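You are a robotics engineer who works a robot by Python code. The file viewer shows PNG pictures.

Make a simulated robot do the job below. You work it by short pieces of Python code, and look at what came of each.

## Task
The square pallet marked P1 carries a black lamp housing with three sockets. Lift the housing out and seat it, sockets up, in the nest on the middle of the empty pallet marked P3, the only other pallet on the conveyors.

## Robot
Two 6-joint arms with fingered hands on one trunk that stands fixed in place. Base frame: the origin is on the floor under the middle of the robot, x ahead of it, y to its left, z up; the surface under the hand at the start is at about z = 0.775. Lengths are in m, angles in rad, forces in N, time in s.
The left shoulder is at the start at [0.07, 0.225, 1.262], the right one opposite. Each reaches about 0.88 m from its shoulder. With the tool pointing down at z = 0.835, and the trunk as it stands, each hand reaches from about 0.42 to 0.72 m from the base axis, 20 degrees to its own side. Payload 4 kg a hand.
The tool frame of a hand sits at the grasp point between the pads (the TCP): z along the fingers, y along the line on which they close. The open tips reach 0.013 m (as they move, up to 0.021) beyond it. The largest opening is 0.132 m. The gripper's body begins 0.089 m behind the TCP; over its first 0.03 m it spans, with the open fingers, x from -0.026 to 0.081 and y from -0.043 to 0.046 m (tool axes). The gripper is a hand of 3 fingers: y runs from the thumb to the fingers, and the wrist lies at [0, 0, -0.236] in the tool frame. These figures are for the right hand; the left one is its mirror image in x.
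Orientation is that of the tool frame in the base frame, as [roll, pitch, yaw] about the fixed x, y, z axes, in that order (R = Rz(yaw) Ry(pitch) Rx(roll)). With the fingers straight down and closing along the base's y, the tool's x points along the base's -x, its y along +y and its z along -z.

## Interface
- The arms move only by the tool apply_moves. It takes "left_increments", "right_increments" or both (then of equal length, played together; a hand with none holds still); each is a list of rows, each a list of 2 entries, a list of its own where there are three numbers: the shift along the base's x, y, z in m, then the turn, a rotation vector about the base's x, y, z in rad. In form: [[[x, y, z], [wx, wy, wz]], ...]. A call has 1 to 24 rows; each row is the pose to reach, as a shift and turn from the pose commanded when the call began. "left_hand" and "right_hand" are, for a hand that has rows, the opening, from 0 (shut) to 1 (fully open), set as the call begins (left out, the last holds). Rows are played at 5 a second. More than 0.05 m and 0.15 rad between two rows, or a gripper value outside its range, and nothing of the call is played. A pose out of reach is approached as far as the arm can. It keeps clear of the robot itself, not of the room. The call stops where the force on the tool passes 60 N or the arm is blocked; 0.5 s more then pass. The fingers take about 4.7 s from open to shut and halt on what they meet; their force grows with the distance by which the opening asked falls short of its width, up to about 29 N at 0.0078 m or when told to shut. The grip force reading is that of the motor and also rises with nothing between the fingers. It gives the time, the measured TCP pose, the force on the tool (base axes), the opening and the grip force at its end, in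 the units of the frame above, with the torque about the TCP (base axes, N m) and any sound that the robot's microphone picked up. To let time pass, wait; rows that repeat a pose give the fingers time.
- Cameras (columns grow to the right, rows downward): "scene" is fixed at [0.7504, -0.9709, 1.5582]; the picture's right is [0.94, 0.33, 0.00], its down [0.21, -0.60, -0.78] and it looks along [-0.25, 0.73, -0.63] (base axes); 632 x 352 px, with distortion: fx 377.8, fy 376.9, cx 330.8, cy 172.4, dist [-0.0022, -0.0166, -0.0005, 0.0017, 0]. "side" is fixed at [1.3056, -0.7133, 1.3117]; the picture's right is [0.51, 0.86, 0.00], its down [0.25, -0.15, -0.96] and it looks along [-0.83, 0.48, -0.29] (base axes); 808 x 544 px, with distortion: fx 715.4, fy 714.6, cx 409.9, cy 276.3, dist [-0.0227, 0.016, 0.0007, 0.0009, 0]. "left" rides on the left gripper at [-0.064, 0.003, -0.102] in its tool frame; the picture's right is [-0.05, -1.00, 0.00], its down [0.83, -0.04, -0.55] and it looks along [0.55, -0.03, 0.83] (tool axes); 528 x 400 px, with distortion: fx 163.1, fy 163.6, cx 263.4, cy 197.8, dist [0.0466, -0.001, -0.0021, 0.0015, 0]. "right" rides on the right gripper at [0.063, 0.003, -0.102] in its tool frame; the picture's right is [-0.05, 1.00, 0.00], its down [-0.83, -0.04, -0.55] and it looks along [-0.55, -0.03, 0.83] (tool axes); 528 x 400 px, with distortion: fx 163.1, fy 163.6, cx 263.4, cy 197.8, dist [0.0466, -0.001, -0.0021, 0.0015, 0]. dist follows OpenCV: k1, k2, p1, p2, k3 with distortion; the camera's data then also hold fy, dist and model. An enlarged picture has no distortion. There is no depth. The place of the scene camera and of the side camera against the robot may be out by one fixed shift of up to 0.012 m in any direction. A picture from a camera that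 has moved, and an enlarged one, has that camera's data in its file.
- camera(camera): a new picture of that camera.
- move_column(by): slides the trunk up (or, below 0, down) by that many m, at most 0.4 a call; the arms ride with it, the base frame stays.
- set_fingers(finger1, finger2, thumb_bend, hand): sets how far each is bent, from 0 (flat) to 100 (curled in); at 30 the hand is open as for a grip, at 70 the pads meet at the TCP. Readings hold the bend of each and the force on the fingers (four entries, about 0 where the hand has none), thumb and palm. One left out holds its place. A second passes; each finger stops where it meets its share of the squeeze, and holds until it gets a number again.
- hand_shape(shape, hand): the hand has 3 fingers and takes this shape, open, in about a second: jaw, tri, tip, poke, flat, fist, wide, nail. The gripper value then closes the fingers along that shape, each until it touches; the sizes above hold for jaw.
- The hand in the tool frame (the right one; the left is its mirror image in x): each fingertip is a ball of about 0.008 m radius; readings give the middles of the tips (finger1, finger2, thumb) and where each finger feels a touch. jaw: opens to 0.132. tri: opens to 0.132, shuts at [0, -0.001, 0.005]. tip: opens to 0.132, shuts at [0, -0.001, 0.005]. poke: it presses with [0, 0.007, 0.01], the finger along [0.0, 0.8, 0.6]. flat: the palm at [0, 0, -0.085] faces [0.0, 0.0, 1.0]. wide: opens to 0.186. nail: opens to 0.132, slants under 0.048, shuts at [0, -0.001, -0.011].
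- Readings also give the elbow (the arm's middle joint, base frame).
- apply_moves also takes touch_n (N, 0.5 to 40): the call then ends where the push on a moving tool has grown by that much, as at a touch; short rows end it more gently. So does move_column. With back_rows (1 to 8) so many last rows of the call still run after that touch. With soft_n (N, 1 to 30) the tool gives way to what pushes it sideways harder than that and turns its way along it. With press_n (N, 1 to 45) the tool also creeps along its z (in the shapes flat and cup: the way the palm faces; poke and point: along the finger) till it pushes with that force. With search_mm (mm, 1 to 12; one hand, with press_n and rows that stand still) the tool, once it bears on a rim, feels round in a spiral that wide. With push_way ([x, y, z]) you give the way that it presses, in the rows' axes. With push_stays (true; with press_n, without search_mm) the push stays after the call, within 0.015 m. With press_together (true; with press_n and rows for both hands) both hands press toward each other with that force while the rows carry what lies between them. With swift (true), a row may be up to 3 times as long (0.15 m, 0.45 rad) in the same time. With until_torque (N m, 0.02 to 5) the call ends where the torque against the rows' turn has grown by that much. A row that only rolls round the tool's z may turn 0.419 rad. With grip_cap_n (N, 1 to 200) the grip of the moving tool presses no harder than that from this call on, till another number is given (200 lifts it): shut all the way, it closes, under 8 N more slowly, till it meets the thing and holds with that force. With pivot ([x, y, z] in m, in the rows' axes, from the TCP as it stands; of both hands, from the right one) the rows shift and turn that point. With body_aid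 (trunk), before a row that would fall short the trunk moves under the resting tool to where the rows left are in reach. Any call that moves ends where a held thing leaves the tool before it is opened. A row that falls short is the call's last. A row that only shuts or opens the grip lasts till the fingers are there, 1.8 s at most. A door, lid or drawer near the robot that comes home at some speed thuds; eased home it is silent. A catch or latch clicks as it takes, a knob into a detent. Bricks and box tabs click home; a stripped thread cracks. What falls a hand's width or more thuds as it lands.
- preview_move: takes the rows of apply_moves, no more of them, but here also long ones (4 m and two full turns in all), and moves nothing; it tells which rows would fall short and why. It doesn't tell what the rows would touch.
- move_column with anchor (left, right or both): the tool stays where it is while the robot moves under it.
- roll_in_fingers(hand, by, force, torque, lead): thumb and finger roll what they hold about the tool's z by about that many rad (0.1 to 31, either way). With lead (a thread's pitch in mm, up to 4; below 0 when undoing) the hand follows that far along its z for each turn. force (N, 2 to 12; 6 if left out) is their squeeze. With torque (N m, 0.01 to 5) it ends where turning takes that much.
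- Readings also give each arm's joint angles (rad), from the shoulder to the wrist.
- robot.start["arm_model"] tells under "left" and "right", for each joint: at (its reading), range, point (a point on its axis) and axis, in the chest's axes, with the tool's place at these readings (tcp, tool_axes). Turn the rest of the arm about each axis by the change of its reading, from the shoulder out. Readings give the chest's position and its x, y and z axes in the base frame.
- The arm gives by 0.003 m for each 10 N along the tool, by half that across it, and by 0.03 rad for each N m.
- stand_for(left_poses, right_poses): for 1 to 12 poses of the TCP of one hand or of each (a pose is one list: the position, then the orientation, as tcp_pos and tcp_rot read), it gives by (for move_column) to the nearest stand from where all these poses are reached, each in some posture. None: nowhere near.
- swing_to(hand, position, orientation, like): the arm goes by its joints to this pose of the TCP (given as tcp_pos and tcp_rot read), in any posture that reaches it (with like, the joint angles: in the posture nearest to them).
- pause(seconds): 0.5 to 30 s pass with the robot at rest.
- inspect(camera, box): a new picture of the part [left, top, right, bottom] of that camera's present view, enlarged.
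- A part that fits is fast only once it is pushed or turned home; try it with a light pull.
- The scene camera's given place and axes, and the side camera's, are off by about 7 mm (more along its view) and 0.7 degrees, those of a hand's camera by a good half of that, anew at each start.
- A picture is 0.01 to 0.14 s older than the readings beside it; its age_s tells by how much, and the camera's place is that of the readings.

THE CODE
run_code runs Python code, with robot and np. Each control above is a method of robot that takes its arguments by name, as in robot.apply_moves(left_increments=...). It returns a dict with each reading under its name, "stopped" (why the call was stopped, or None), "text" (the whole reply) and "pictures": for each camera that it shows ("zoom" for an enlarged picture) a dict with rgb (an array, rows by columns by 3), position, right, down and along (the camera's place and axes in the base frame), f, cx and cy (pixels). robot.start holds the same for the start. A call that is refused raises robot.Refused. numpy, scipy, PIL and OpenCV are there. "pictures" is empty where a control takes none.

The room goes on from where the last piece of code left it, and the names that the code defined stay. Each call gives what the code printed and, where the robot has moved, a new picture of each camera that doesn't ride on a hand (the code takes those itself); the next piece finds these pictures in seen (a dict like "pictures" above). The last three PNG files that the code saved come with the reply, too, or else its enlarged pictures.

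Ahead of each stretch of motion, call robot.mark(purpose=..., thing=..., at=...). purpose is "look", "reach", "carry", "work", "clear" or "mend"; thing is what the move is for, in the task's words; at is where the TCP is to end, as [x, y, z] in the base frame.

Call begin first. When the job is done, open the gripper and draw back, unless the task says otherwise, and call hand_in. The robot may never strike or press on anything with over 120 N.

Request:
begin()

```text
The code runs in /workdir/runs/start0.
time: 0.0
left_tcp_pos: [0.5456, 0.2235, 1.1598]
left_tcp_rot: [-3.141, -0.003, 3.141]
left_force: [0.4, 0.7, -0.8]
left_ft_torque: [0.01, 0.0, -0.02]
left_width: 0.132
left_grasp_force: 0.0
left_shape: jaw
left_bend: [30.0, 30.0, 30.0]
left_finger forces: [0.1, 0.0, 0.0, 0.0, 0.0, 0.1]
left_fingertips: [[-0.0123, 0.0745, 0.0051], [0.0119, 0.0733, 0.0052], [0.0001, -0.0751, 0.0032]]
left_joint angles: [2.71, 0.0, 0.0, 1.674, 0.0, -1.019, 1.571]
left_elbow: [0.2309, 0.2253, 1.544]
right_tcp_pos: [0.4448, -0.4628, 1.1025]
right_tcp_rot: [-3.13, -0.051, -3.132]
right_force: [-0.1, -0.7, -0.7]
right_ft_torque: [0.0, 0.02, -0.01]
right_width: 0.1316
right_grasp_force: 0.0
right_shape: jaw
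right_bend: [30.0, 30.0, 30.0]
right_finger forces: [0.1, 0.0, 0.0, 0.0, 0.0, 0.1]
right_fingertips: [[0.0125, 0.0741, 0.0049], [-0.0114, 0.074, 0.0058], [-0.0002, -0.0753, 0.0034]]
right_joint angles: [2.993, 1.042, 0.0, 1.824, 2.047, 1.335, 1.789]
right_elbow: [0.1243, -0.5047, 1.4174]
trunk travel left (down, up): [-0.795, 0.045]
chest position: [0.0242, 0.0001, 1.2614]
chest axes: [[0.9998, 0.0001, -0.0191], [-0.0001, 1.0, 0.0001], [0.0191, -0.0001, 0.9998]]
at 0 s; pictures: scene, side
```

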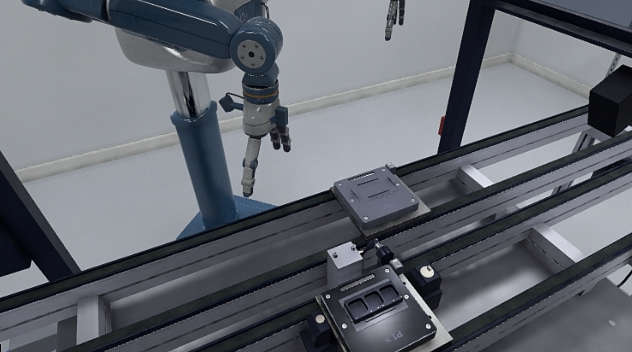

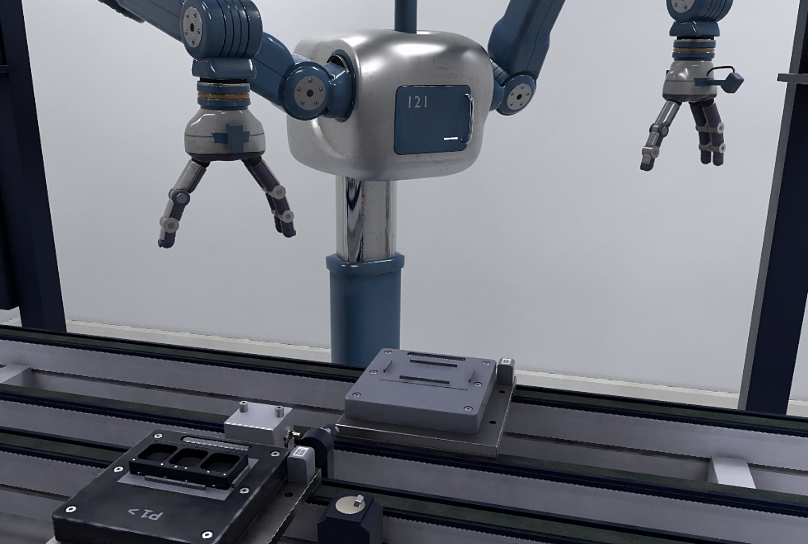

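```python
from PIL import Image
import cv2
def save(p,name): Image.fromarray(np.asarray(p['rgb']).astype(np.uint8)).save(name)
print(robot.start.keys())
for k,v in robot.start['pictures'].items(): print(k,{a:b for a,b in v.items() if a!='rgb'})
z1=robot.inspect(camera='side',box=[110,400,290,520])['pictures']['zoom']; save(z1,'z1.png')
z2=robot.inspect(camera='side',box=[335,335,525,465])['pictures']['zoom']; save(z2,'z2.png')
z3=robot.inspect(camera='scene',box=[315,255,445,350])['pictures']['zoom']; save(z3,'z3.png')
z4=robot.inspect(camera='scene',box=[320,155,440,240])['pictures']['zoom']
for z in (z1,z2,z3,z4): print(z['rgb'].shape,{a:b for a,b in z.items() if a!='rgb'})
print(robot.start['arm_model'])
```

```text
dict_keys(['stopped', 'text', 'time', 'left_tcp_pos', 'left_tcp_rot', 'left_force', 'left_ft_torque', 'left_width', 'left_grasp_force', 'left_shape', 'left_bend', 'left_finger forces', 'left_fingertips', 'left_joint angles', 'left_elbow', 'right_tcp_pos', 'right_tcp_rot', 'right_force', 'right_ft_torque', 'right_width', 'right_grasp_force', 'right_shape', 'right_bend', 'right_finger forces', 'right_fingertips', 'right_joint angles', 'right_elbow', 'trunk travel left (down, up)', 'chest position', 'chest axes', 'pictures', 'arm_model'])
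scene {'position': array([ 0.7504, -0.9709,  1.5582]), 'right': array([0.9449, 0.3274, 0.    ]), 'down': array([ 0.2066, -0.5962, -0.7758]), 'along': array([-0.254 ,  0.7331, -0.6309]), 'f': 377.8, 'cx': 330.8, 'cy': 172.4, 'fy': 376.9, 'dist': array([-0.0022, -0.0166, -0.0005,  0.0017,  0.    ]), 'model': 'radial', 'age_s': 0.115}
right {'position': array([ 0.3869, -0.4584,  1.2068]), 'right': array([ 0.0412,  0.999 , -0.0167]), 'down': array([ 0.8603, -0.027 ,  0.5091]), 'along': array([ 0.5082, -0.0353, -0.8605]), 'f': 163.1, 'cx': 263.4, 'cy': 197.8, 'fy': 163.6, 'dist': array([ 0.0466, -0.001 , -0.0021,  0.0015,  0.    ]), 'model': 'radial', 'age_s': 0.043}
left {'position': array([0.6113, 0.2277, 1.2614]), 'right': array([ 5.270e-02, -9.986e-01,  8.000e-04]), 'down': array([-0.8301, -0.0433,  0.556 ]), 'along': array([-0.5552, -0.0299, -0.8312]), 'f': 163.1, 'cx': 263.4, 'cy': 197.8, 'fy': 163.6, 'dist': array([ 0.0466, -0.001 , -0.0021,  0.0015,  0.    ]), 'model': 'radial', 'age_s': 0.023}
side {'position': array([ 1.3056, -0.7133,  1.3117]), 'right': array([0.5062, 0.8624, 0.    ]), 'down': array([ 0.2501, -0.1468, -0.957 ]), 'along': array([-0.8253,  0.4844, -0.2901]), 'f': 715.4, 'cx': 409.9, 'cy': 276.3, 'fy': 714.6, 'dist': array([-0.0227,  0.016 ,  0.0007,  0.0009,  0.    ]), 'model': 'radial', 'age_s': 0.103}
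(545, 808, 3) {'position': array([ 1.3056, -0.7133,  1.3117]), 'right': array([0.5062, 0.8624, 0.    ]), 'down': array([ 0.2501, -0.1468, -0.957 ]), 'along': array([-0.8253,  0.4844, -0.2901]), 'f': 3182.5, 'cx': 1342.2, 'cy': -548.6, 'age_s': 0.103}
(545, 808, 3) {'position': array([ 1.3056, -0.7133,  1.3117]), 'right': array([0.5062, 0.8624, 0.    ]), 'down': array([ 0.2501, -0.1468, -0.957 ]), 'along': array([-0.8253,  0.4844, -0.2901]), 'f': 2989.6, 'cx': 320.1, 'cy': -245.5, 'age_s': 0.103}
(351, 632, 3) {'position': array([ 0.7504, -0.9709,  1.5582]), 'right': array([0.9449, 0.3274, 0.    ]), 'down': array([ 0.2066, -0.5962, -0.7758]), 'along': array([-0.254 ,  0.7331, -0.6309]), 'f': 1387.0, 'cx': 135.5, 'cy': -304.1, 'age_s': 0.115}
(351, 632, 3) {'position': array([ 0.7504, -0.9709,  1.5582]), 'right': array([0.9449, 0.3274, 0.    ]), 'down': array([ 0.2066, -0.5962, -0.7758]), 'along': array([-0.254 ,  0.7331, -0.6309]), 'f': 1555.7, 'cx': 113.5, 'cy': 71.9, 'age_s': 0.115}
{'left': {'at': [2.71085, 0.0, 0.0, 1.67325, 0.0, -1.0198, 1.5708], 'range': [[-1.15192, 2.96706], [-0.40143, 2.56563], [0.0, 0.0], [0.03491, 2.51327], [-2.86234, 2.86234], [-2.00713, 2.00713], [-3.00197, 3.00197]], 'point': [[0.0459, 0.1552, 0.0013], [0.0459, 0.2252, 0.0013], [0.0846, 0.2252, 0.09], [0.2025, 0.2252, 0.2849], [0.3057, 0.2252, 0.2611], [0.4937, 0.2252, 0.1549], [0.4957, 0.2252, 0.0999]], 'axis': [[0.0, -1.0, 0.0001], [-0.9164, 0.0001, 0.4002], [0.0, 0.0, 0.0], [0.0, 1.0, -0.0002], [-0.8707, 0.0001, 0.4918], [0.0, -1.0, 0.0001], [-0.0368, 0.0001, 0.9993]], 'slides': [False, False, False, False, False, False, False], 'tcp': [0.5023, 0.2252, -0.0813], 'tool_axes': [[-0.9993, 0.0001, -0.0368], [0.0001, 1.0, -0.0001], [0.0368, -0.0001, -0.9993]]}, 'right': {'at': [2.99376, 1.04231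, 0.0, 1.82404, 2.04675, 1.3357, 1.78896], 'range': [[-1.15192, 2.96706], [-0.40143, 2.56563], [0.0, 0.0], [0.03491, 2.51327], [-2.86234, 2.86234], [-2.00713, 2.00713], [-3.00197, 3.00197]], 'point': [[0.0459, -0.1548, 0.0014], [0.0459, -0.2248, 0.0014], [0.0522, -0.3084, 0.0498], [0.0966, -0.5034, 0.1588], [0.2018, -0.5065, 0.147], [0.4055, -0.4598, 0.0931], [0.4047, -0.4605, 0.0381]], 'axis': [[0.0, -1.0, 0.0001], [0.9917, 0.0, -0.1285], [0.0, 0.0, 0.0], [0.1109, 0.5043, 0.8564], [0.9438, 0.2164, -0.2497], [-0.2258, 0.9741, -0.0094], [-0.0147, -0.0131, -0.9998]], 'slides': [False, False, False, False, False, False, False], 'tcp': [0.402, -0.4629, -0.1432], 'tool_axes': [[-0.9998, -0.0094, 0.0149], [-0.0096, 0.9999, -0.013], [-0.0147, -0.0131, -0.9998]]}}
at 0 s; pictures: z1.png, z2.png, z3.png
```

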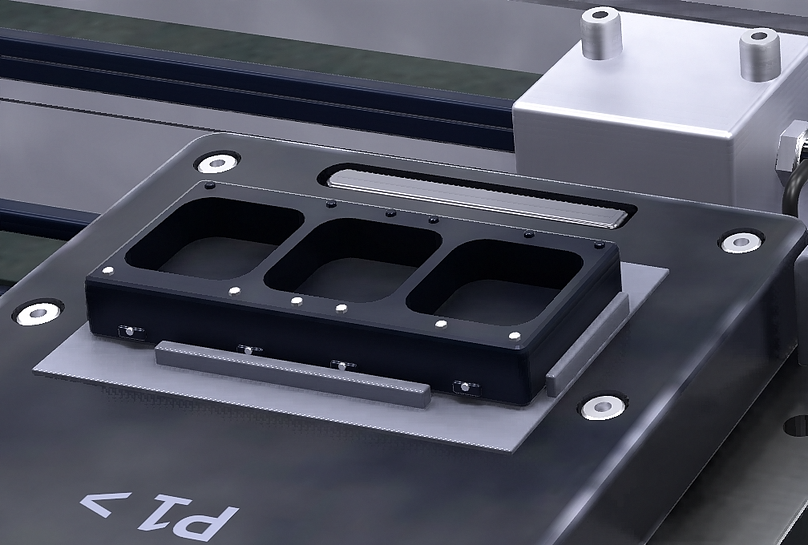

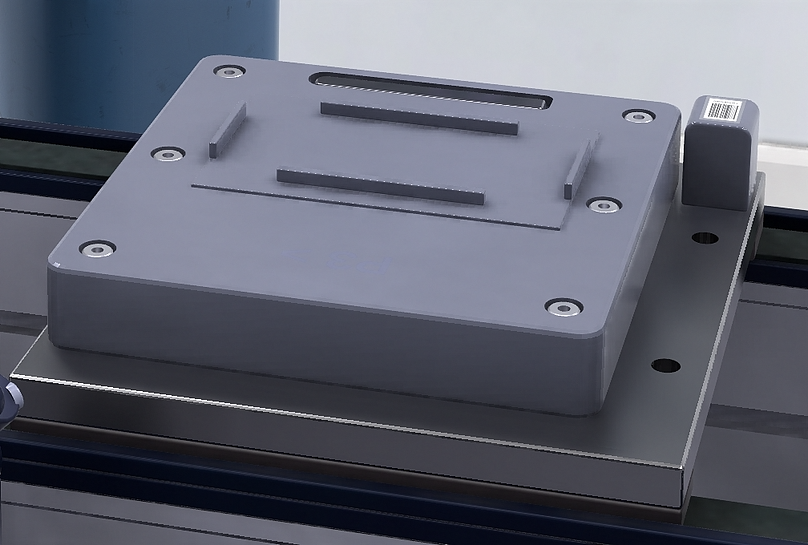

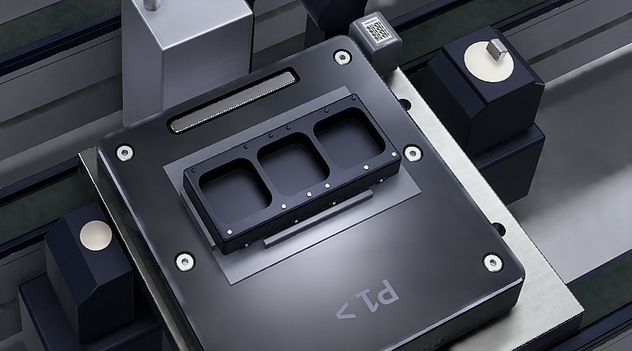

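```python
save(z4,'z4.png')
pr=robot.camera(camera='right')['pictures']['right']; pl=robot.camera(camera='left')['pictures']['left']
def up(p,name,s=2):
    im=Image.fromarray(np.asarray(p['rgb']).astype(np.uint8)); im.resize((im.width*s,im.height*s),Image.LANCZOS).save(name)
up(pr,'r.png'); up(pl,'l.png'); up(z4,'z4.png')
```

```text
at 0 s; pictures: r.png, l.png, z4.png
```

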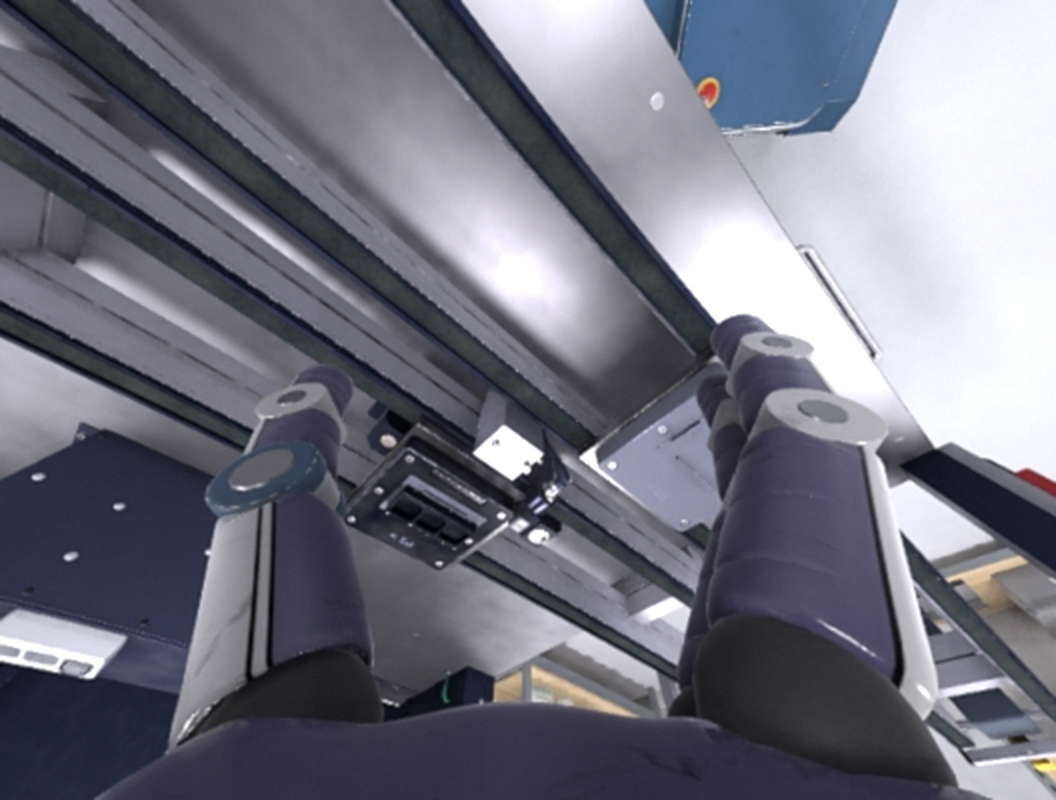

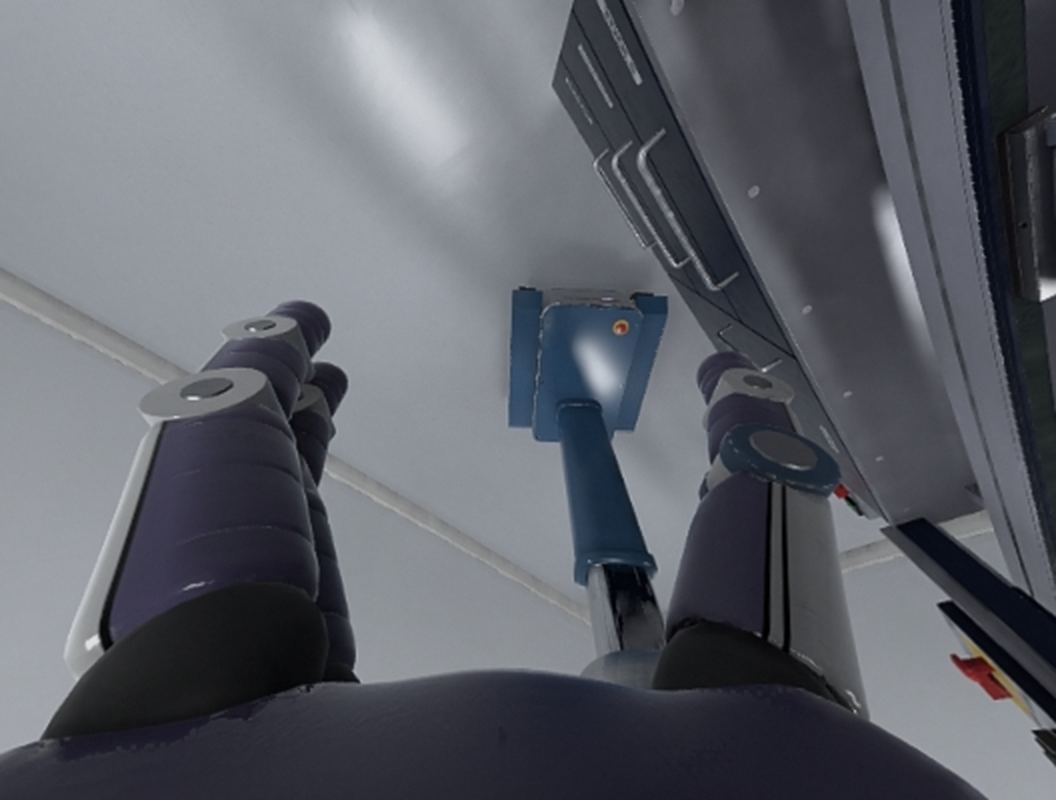

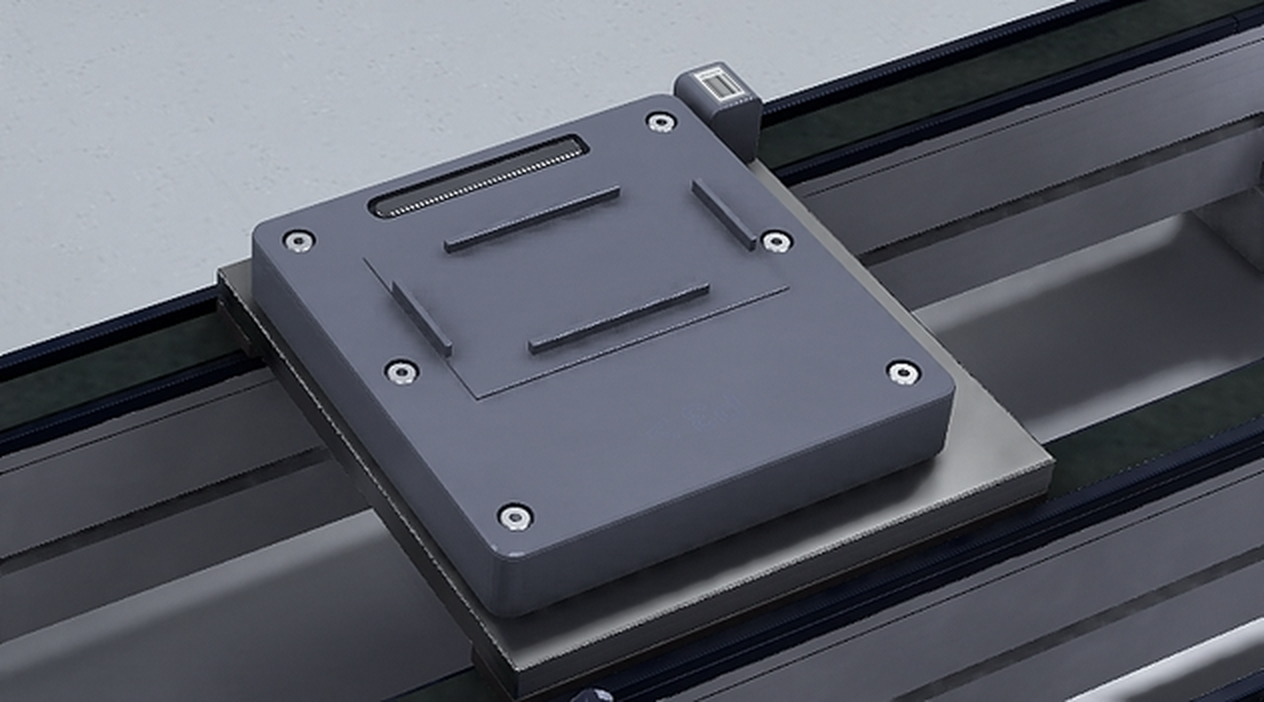

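```python
np.set_printoptions(precision=4,suppress=True)
def ray(p,u,v):
    if 'dist' in p and p.get('dist') is not None:
        K=np.array([[p['f'],0,p['cx']],[0,p.get('fy',p['f']),p['cy']],[0,0,1]])
        x,y=cv2.undistortPoints(np.array([[[u,v]]],float),K,np.array(p['dist']))[0,0]
    else:
        x=(u-p['cx'])/p['f']; y=(v-p['cy'])/p.get('fy',p['f'])
    d=p['right']*x+p['down']*y+p['along']; return np.array(p['position']),d/np.linalg.norm(d)
def tri(rs):
    A=np.zeros((3,3));b=np.zeros(3)
    for o,d in rs:
        M=np.eye(3)-np.outer(d,d);A+=M;b+=M@o
    X=np.linalg.solve(A,b); return X,[round(float(np.linalg.norm(np.cross(X-o,d))),4) for o,d in rs]
def onz(p,u,v,z):
    o,d=ray(p,u,v); return o+d*(z-o[2])/d[2]
def proj(p,X):
    r=np.asarray(X)-p['position']; x=r@p['right']/(r@p['along']); y=r@p['down']/(r@p['along'])
    if p.get('dist') is not None:
        k1,k2,p1,p2,k3=p['dist']; r2=x*x+y*y; s=1+k1*r2+k2*r2*r2
        x,y=x*s+2*p1*x*y+p2*(r2+2*x*x), y*s+p1*(r2+2*y*y)+2*p2*x*y
    return np.array([p['f']*x+p['cx'],p.get('fy',p['f'])*y+p['cy']]).T
P1={'bl':((217,162),(124,153)),'br':((741,242),(342,57)),'ml':((37,313),(184,261)),'mr':((603,406),(413,153)),
 'pinFL':((108,270),(230,232)),'pinFR':((515,336),(394,154)),'pinBL':((210,185),(193,171)),'pinBR':((599,244),(353,97)),
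 'plFL':((33,372),(230,284)),'plFR':((513,451),(421,192)),'plBR':((669,269),(345,86))}
for k,(a,b) in P1.items(): print('P1',k,*tri([ray(z1,*a),ray(z3,*b)]))
P3={'bl':((229,71),(299,241)),'br':((638,117),(661,122)),'ml':((168,154),(401,372)),'mr':((603,205),(776,242)),'fl':((97,249),(515,517)),'fr':((563,307),(903,373)),
 'plFL':((191,185),(477,398)),'plFR':((560,228),(789,287))}
for k,(a,b) in P3.items(): print('P3',k,*tri([ray(z2,*a),ray(z4,(b[0]-.5)/2,(b[1]-.5)/2)]))
zr1=robot.inspect(camera='right',box=[168,212,264,290])['pictures']['zoom']; up(zr1,'a.png')
zr2=robot.inspect(camera='right',box=[280,190,376,272])['pictures']['zoom']; up(zr2,'b.png')
```

```text
P1 bl [ 0.6174 -0.6053  0.9474] [0.0019, 0.0019]
P1 br [ 0.707  -0.5128  0.9454] [0.0024, 0.0024]
P1 ml [ 0.6629 -0.6505  0.9476] [0.0027, 0.0027]
P1 mr [ 0.7529 -0.5583  0.9459] [0.0027, 0.0027]
P1 pinFL [ 0.6808 -0.6381  0.9632] [0.0024, 0.0024]
P1 pinFR [ 0.7443 -0.5724  0.9616] [0.0026, 0.0026]
P1 pinBL [ 0.6552 -0.6129  0.9625] [0.0021, 0.0021]
P1 pinBR [ 0.7187 -0.5471  0.9615] [0.0027, 0.0027]
P1 plFL [ 0.6863 -0.6547  0.9481] [0.0029, 0.0029]
P1 plFR [ 0.7605 -0.5787  0.9469] [0.0026, 0.0026]
P1 plBR [ 0.7125 -0.531   0.947 ] [0.0022, 0.0022]
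P3 bl [ 0.5389 -0.2957  0.9441] [0.0012, 0.0012]
P3 br [ 0.6286 -0.2021  0.942 ] [0.0017, 0.0017]
P3 ml [ 0.5844 -0.341   0.9441] [0.0015, 0.0015]
P3 mr [ 0.6745 -0.2481  0.9424] [0.0018, 0.0018]
P3 fl [ 0.6304 -0.3868  0.9445] [0.0018, 0.0018]
P3 fr [ 0.7203 -0.2937  0.9428] [0.002, 0.002]
P3 plFL [ 0.6082 -0.3458  0.9451] [0.0018, 0.0018]
P3 plFR [ 0.6823 -0.2684  0.9436] [0.0018, 0.0018]
at 0 s; pictures: a.png, b.png
```

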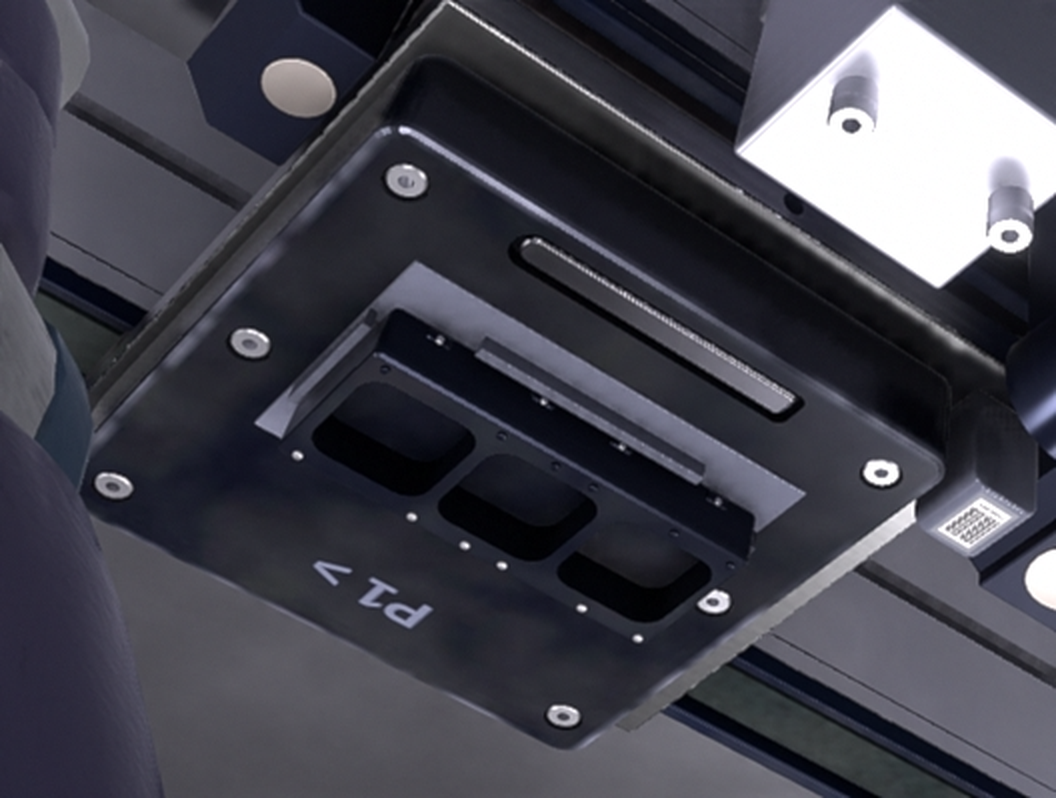

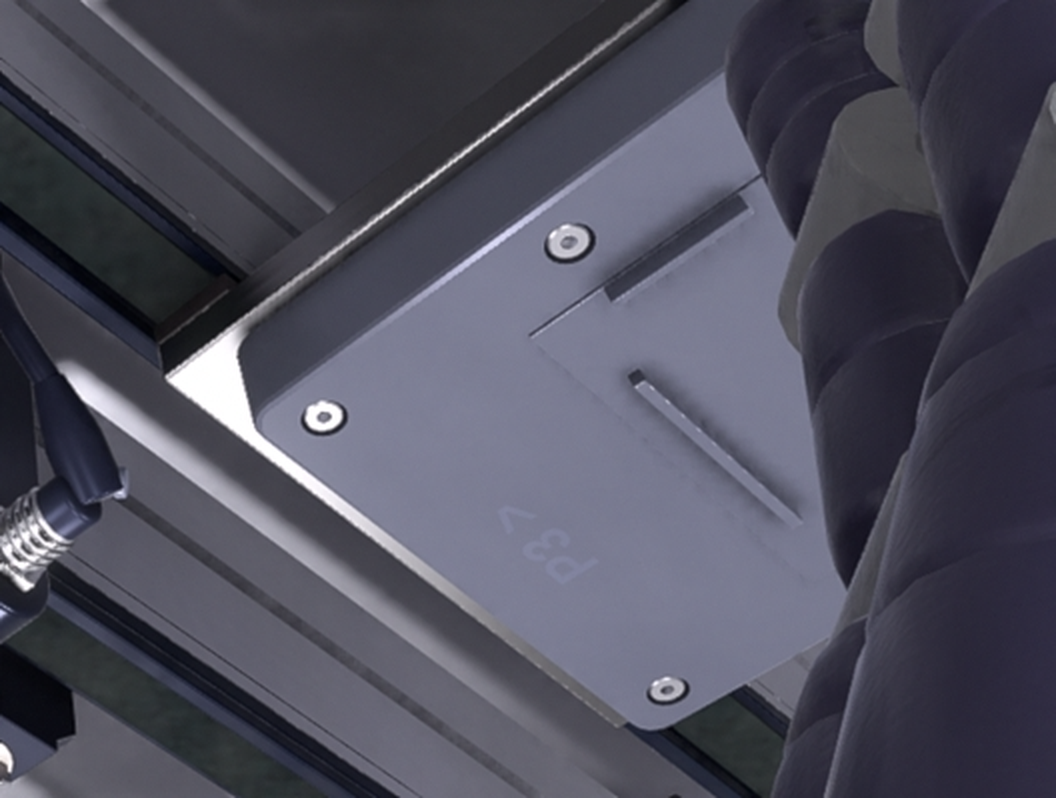

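```python
zf1=robot.inspect(camera='side',box=[145,150,305,258])['pictures']['zoom']; save(zf1,'a.png')
zf2=robot.inspect(camera='scene',box=[200,115,340,200])['pictures']['zoom']; up(zf2,'b.png')
zf3=robot.inspect(camera='side',box=[620,85,755,176])['pictures']['zoom']; save(zf3,'c.png')
```

```text
at 0 s; pictures: a.png, b.png, c.png
```

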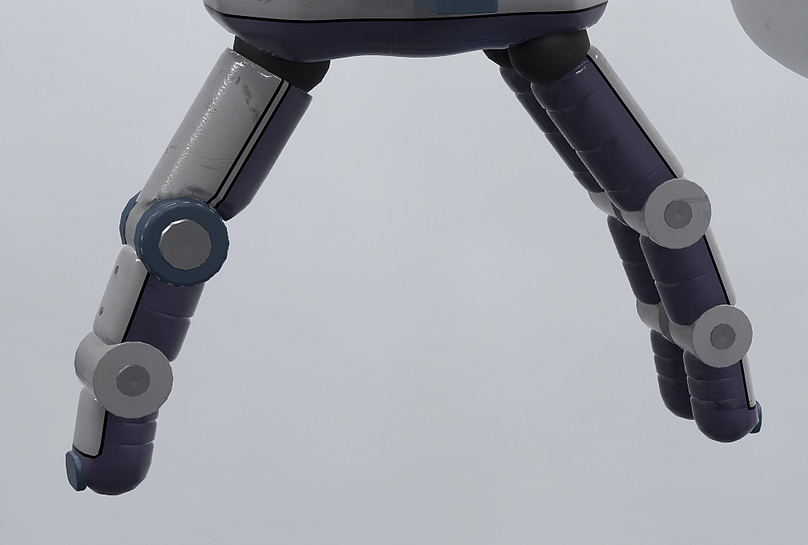

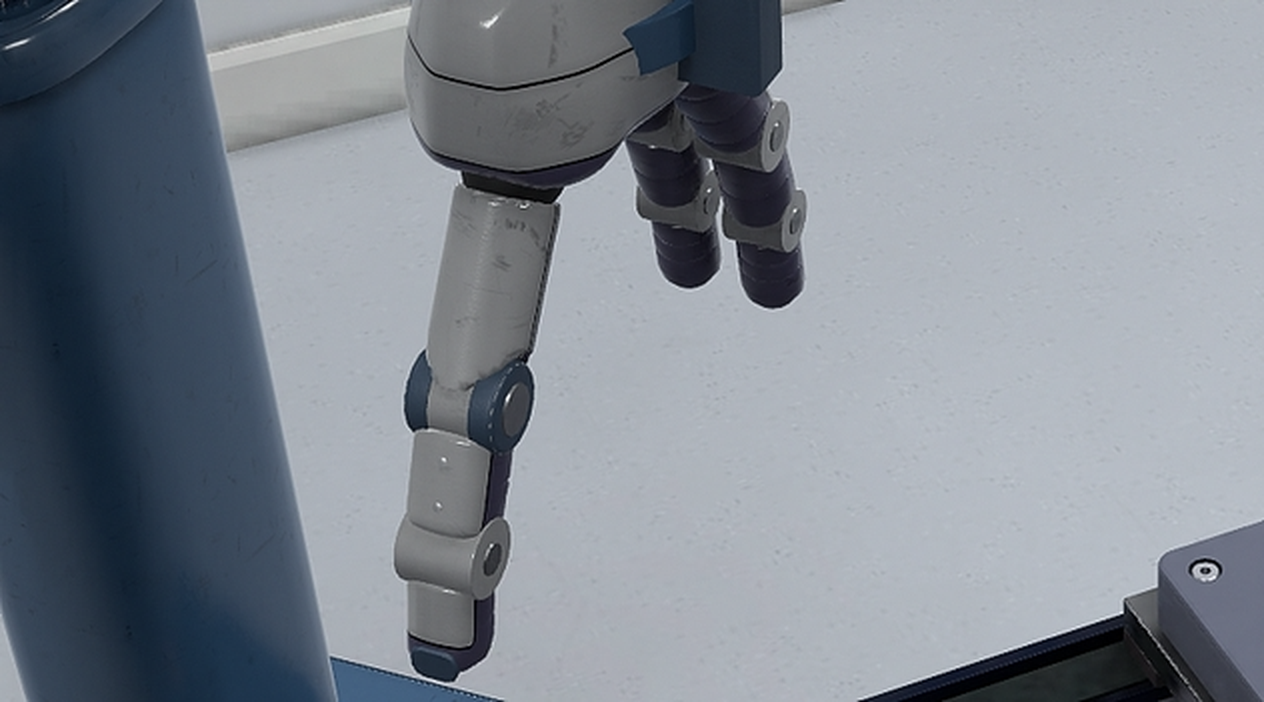

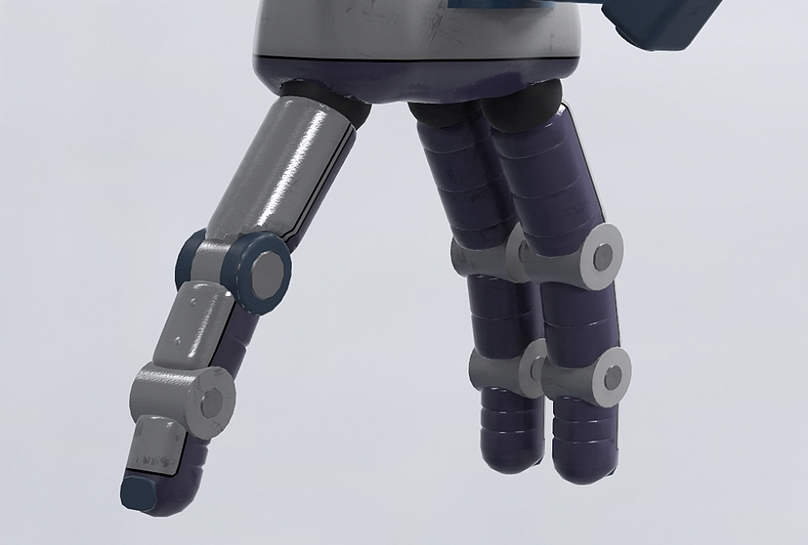

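```python
from scipy.spatial.transform import Rotation as Rot
from scipy.optimize import least_squares
S=robot.start
def pose(r,h='right'): return np.array(r[h+'_tcp_pos']),Rot.from_euler('xyz',r[h+'_tcp_rot']).as_matrix()
def tips(r,h='right'):
    p,R=pose(r,h); return np.array(r[h+'_fingertips'])@R.T+p
for z,h,s in ((zf1,'right',1),(zf2,'right',2),(zf3,'left',1)):
    for t in tips(S,h): print(h,proj(z,t)*s, s*0.008*z['f']/((t-z['position'])@z['along']))
zh1=robot.inspect(camera='side',box=[122,422,258,513])['pictures']['zoom']
def gam(p,name,g=0.55,s=2,crop=None):
    a=(255*(np.asarray(p['rgb'])/255.)**g).astype(np.uint8)
    if crop: a=a[crop[1]:crop[3],crop[0]:crop[2]]
    im=Image.fromarray(a); im.resize((im.width*s,im.height*s),Image.BICUBIC).save(name)
gam(zh1,'a.png')
zh2=robot.inspect(camera='scene',box=[320,275,426,334])['pictures']['zoom']; gam(zh2,'b.png')
zn1=robot.inspect(camera='side',box=[358,328,494,419])['pictures']['zoom']; gam(zn1,'c.png',1)
```

```text
right [713.5767 403.616 ] 30.489332442622352
right [748.099  429.7969] 31.11739500585544
right [143.2475 476.8987] 33.510602261950304
right [701.449  257.8488] 31.14438960863723
right [787.2265 282.0156] 31.326021779069144
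right [468.2343 630.4665] 36.36703687575058
left [569.3015 460.4656] 29.430509802719733
left [491.2067 450.5677] 28.94314661967395
left [147.3669 487.0007] 31.12513146695927
at 0 s; pictures: a.png, b.png, c.png
```

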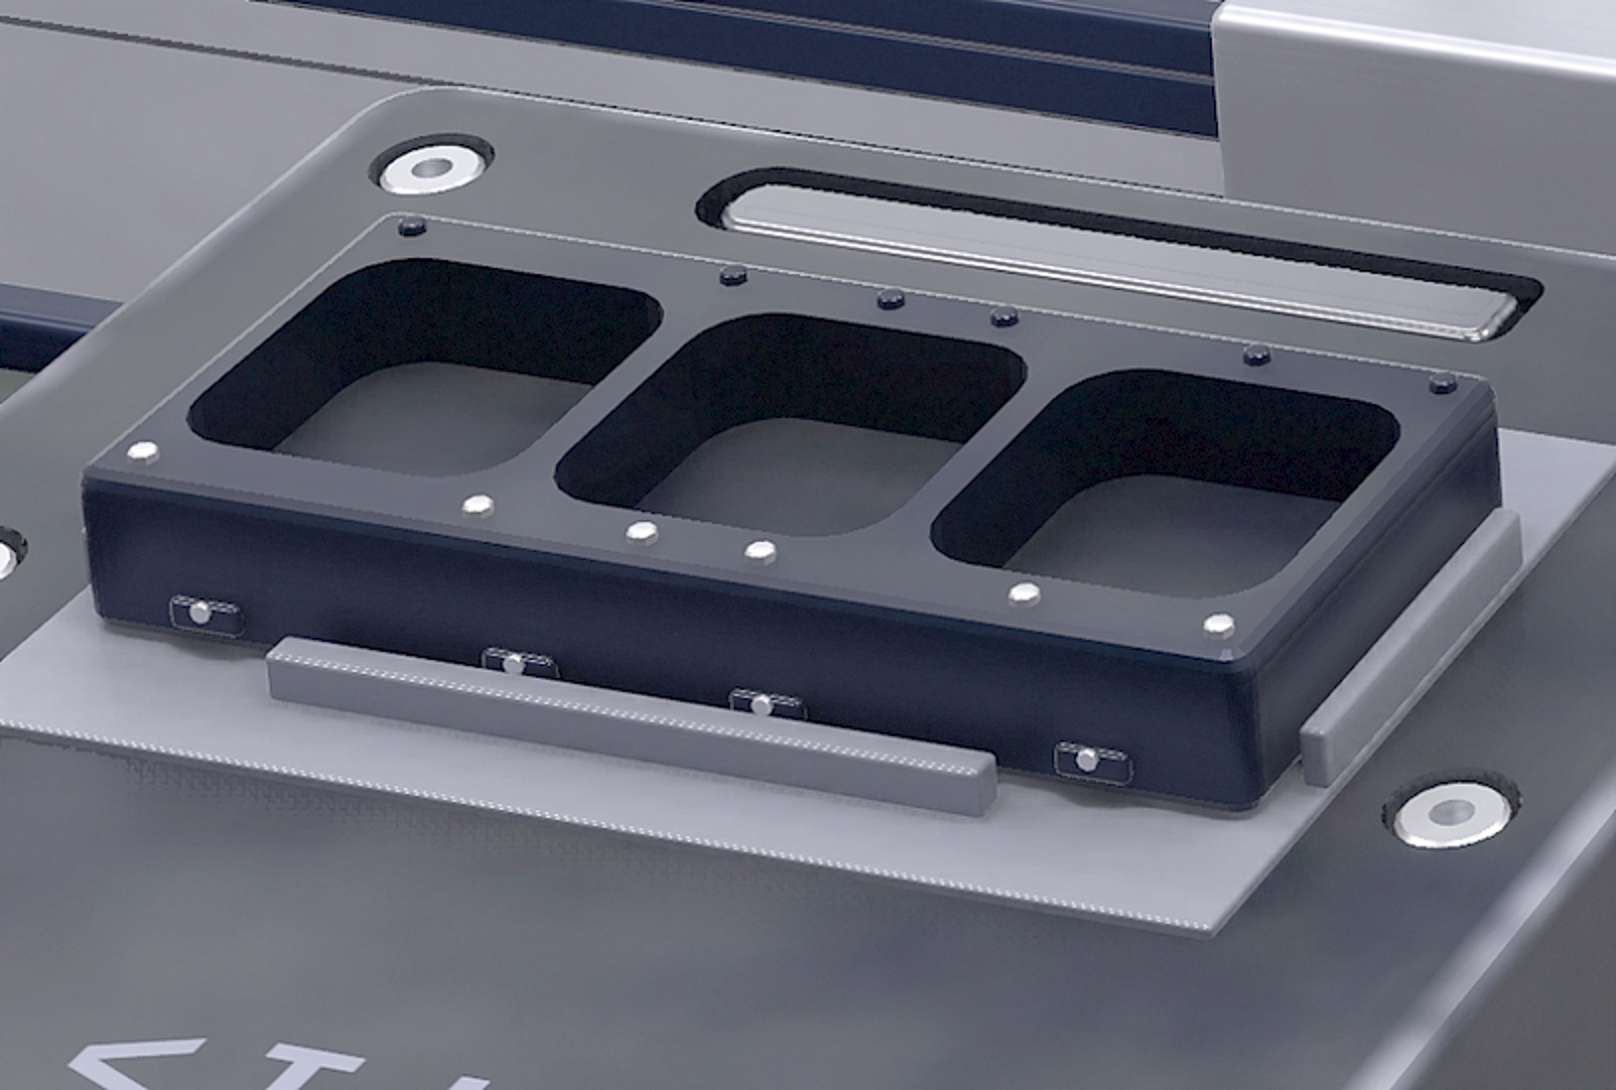

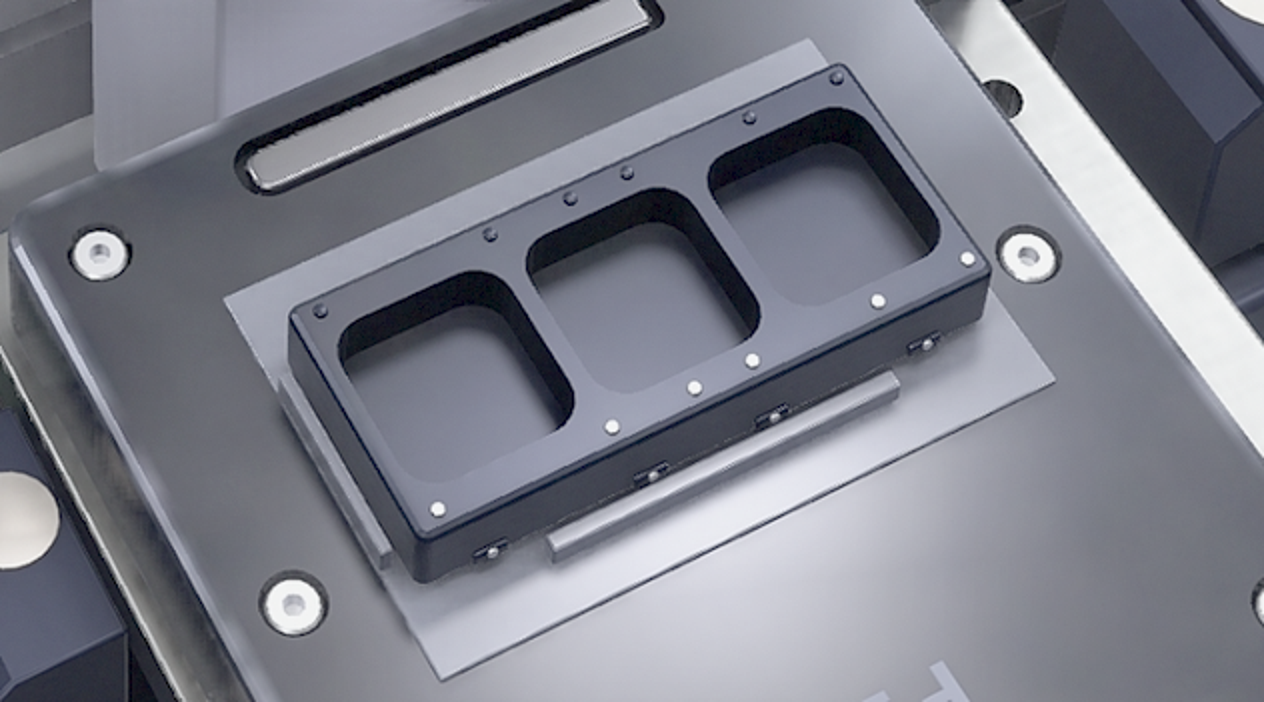

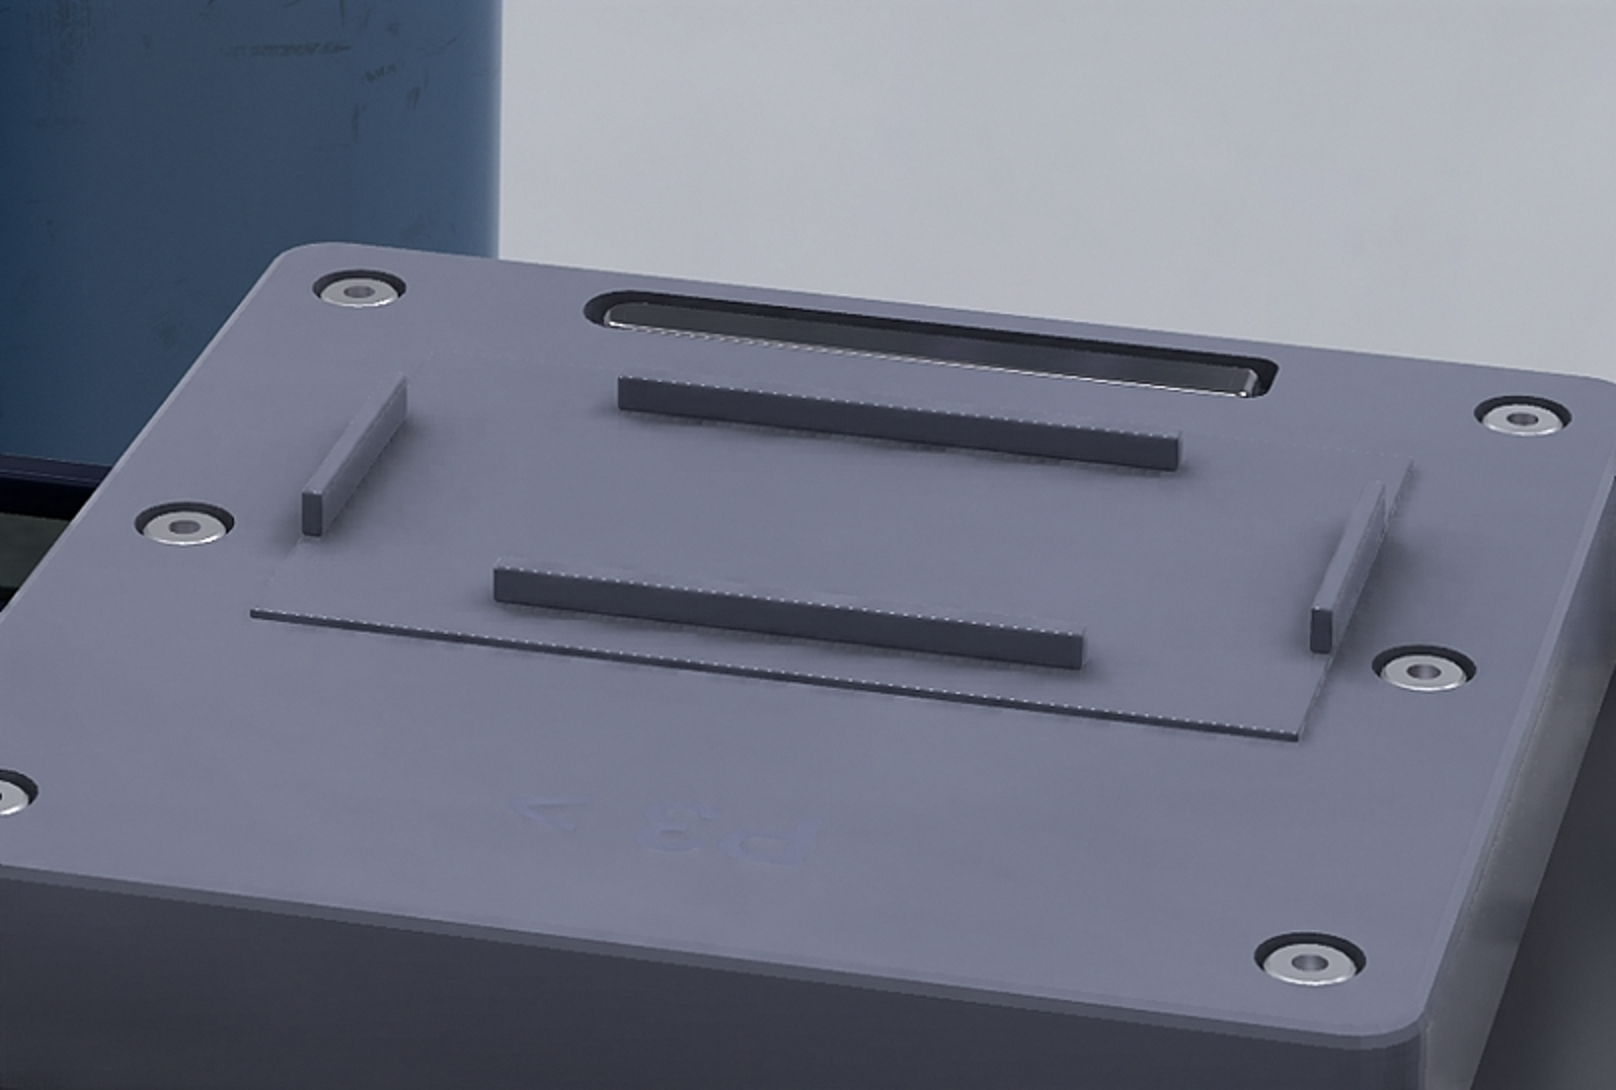

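```python
def h2(u,v): return ((u-.5)/2,(v-.5)/2)
OBS=[]  # cam, pic, key, uv, sigma
def add(cam,pic,d,s=1,sig=1.0):
    for k,uv in d.items(): OBS.append((cam,pic,k,np.array(h2(*uv) if s==2 else uv,float),sig))
add('side',z1,{('P1',k):v[0] for k,v in P1.items() if len(k)==2}); add('scene',z3,{('P1',k):v[1] for k,v in P1.items() if len(k)==2}); add('scene',z3,{('P1','fr'):(493,263)})
add('side',z2,{('P3',k):v[0] for k,v in P3.items() if len(k)==2}); add('scene',z4,{('P3',k):v[1] for k,v in P3.items() if len(k)==2},2)
add('right',zr1,{('P1','bl'):(406,181),('P1','ml'):(250,343),('P1','fl'):(113,486),('P1','br'):(881,473),('P1','mr'):(714,602),('P1','fr'):(563,716),('H','fl'):(297,455),('H','fr'):(638,638),('H','bl'):(385,369),('H','br'):(730,567)},2)
add('right',zr2,{('P3','ml'):(568,242),('P3','fl'):(324,416),('P3','fr'):(667,690)},2)
add('side',zh1,{('P1','bl'):(432,167),('P1','mr'):(1452,812),('H','fl'):(143,451),('H','fr'):(1219,624),('H','bl'):(412,226),('H','br'):(1442,382)},2)
add('scene',zh2,{('P1','bl'):(99,253),('P1','mr'):(1028,256),('P1','ml'):(293,604),('H','fl'):(438,509),('H','fr'):(968,258),('H','bl'):(320,311),('H','br'):(837,77)},2)
add('side',zn1,{('P3','bl'):(359,291),('P3','br'):(1523,418),('P3','ml'):(184,526),('P3','mr'):(1424,672),('P3','fr'):(1310,963)},2)
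tr=tips(S); tl=tips(S,'left')
add('side',zf1,{('X',tuple(tr[1])):(723,412),('X',tuple(tr[2])):(118,462)},1,4)
add('scene',zf2,{('X',tuple(tr[0])):(689,257),('X',tuple(tr[1])):(772,277),('X',tuple(tr[2])):(455,636)},2,2.5)
add('side',zf3,{('X',tuple(tl[0])):(584,455),('X',tuple(tl[1])):(510,445),('X',tuple(tl[2])):(163,486)},1,4)
def corr(p,c):
    A=np.stack([p['right'],p['down'],p['along']],1); A2=A@Rot.from_rotvec(c[3:]).as_matrix()
    q=dict(p); q['position']=p['position']+A@c[:3]; q['right'],q['down'],q['along']=A2.T; return q
CI={'side':0,'scene':6,'right':12}
def cc(cam,p,x=None):
    x=XB if x is None else x; return corr(p,x[CI[cam]:CI[cam]+6])
def frame(q): 
    c,s=np.cos(q[3]),np.sin(q[3]); return q[:3],np.array([[c,s,0],[s,-c,0],[0,0,1]]).T  # u (long), v (away from robot), z
def pt(k,x):
    if k[0]=='X': return np.array(k[1])
    su={'l':-1,'r':1}[k[1][1]]; sv={'b':-1,'m':0,'f':1}[k[1][0]]
    if k[0]=='H': o,F=frame(x[26:30]); return o+F@[su*x[32],sv*x[33],0]
    o,F=frame(x[18:22] if k[0]=='P1' else x[22:26]); return o+F@[su*x[30],sv*x[31],0]
PS=np.array([.007,.007,.009,.008,.008,.008]*2+[.0025,.0025,.003,.005,.005,.005])
def res(x):
    r=[(proj(cc(c,p,x),pt(k,x))-uv)/sg for c,p,k,uv,sg in OBS]
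    return np.concatenate(r+[x[:18]/PS])
x0=np.r_[np.zeros(18),.708,-.604,.946,.80,.629,-.294,.943,.80,.70,-.593,.962,.8,.065,.065,.0457,.018]
sol=least_squares(res,x0,x_scale=.01); XB=sol.x
sd=np.sqrt(np.diag(np.linalg.inv(sol.jac.T@sol.jac)))
print(sol.cost,len(sol.fun)); print(XB[:18].reshape(3,6)); print(XB[18:30].reshape(3,4),XB[30:]); print(sd[18:30].reshape(3,4))
print(np.round(sol.fun[:-18].reshape(-1,2),1).tolist())
```

```text
15.869558619105291 138
[[ 0.0031  0.0016  0.0141 -0.     -0.0003 -0.0072]
 [ 0.0008  0.0009  0.0065  0.      0.0016  0.005 ]
 [-0.0002  0.0011 -0.      0.0053 -0.0011  0.0005]]
[[ 0.7067 -0.5979  0.9426  0.7875]
 [ 0.6306 -0.2924  0.9423  0.7873]
 [ 0.6986 -0.5863  0.9582  0.788 ]] [0.064  0.0639 0.0455 0.0177]
[[0.0012 0.0009 0.001  0.0028]
 [0.0009 0.0012 0.0009 0.0028]
 [0.0012 0.0009 0.0009 0.0031]]
[[0.0, 0.7], [-0.1, -0.4], [1.0, -0.2], [-0.4, 0.4], [0.4, -0.7], [0.4, -0.1], [0.4, 0.5], [-0.2, -0.0], [-0.2, -0.7], [0.2, 0.6], [0.7, -0.7], [-0.5, 0.5], [0.8, 0.4], [-0.1, 0.5], [0.5, 1.0], [-0.3, 0.0], [0.2, 0.0], [-0.0, 0.2], [0.2, -0.3], [-0.3, 0.3], [0.0, -0.0], [-0.1, 0.3], [-0.2, 0.2], [-0.1, -0.4], [0.1, 0.3], [-0.5, -0.2], [0.3, -0.2], [0.4, -0.3], [0.0, -0.2], [-0.2, 0.8], [-0.0, -0.1], [0.4, 0.1], [-0.1, 0.1], [-0.2, -0.3], [-0.2, -0.1], [-0.2, -0.1], [0.1, 0.4], [0.0, 0.4], [-0.3, -0.7], [0.2, -0.3], [0.0, 0.1], [-0.0, -0.3], [-0.3, 0.5], [-0.3, 0.1], [-0.4, 0.1], [0.4, -0.1], [0.1, 0.3], [-0.1, -0.3], [-0.0, -0.3], [-0.2, -0.0], [-0.2, -0.7], [-0.5, -0.4], [1.6, 0.9], [-1.4, -0.9], [0.0, -0.4], [0.7, 0.4], [-0.2, -0.9], [0.7, 1.0], [-0.6, 0.9], [-0.8, -1.0]]
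at 0 s; pictures: none, as the robot has not moved
```

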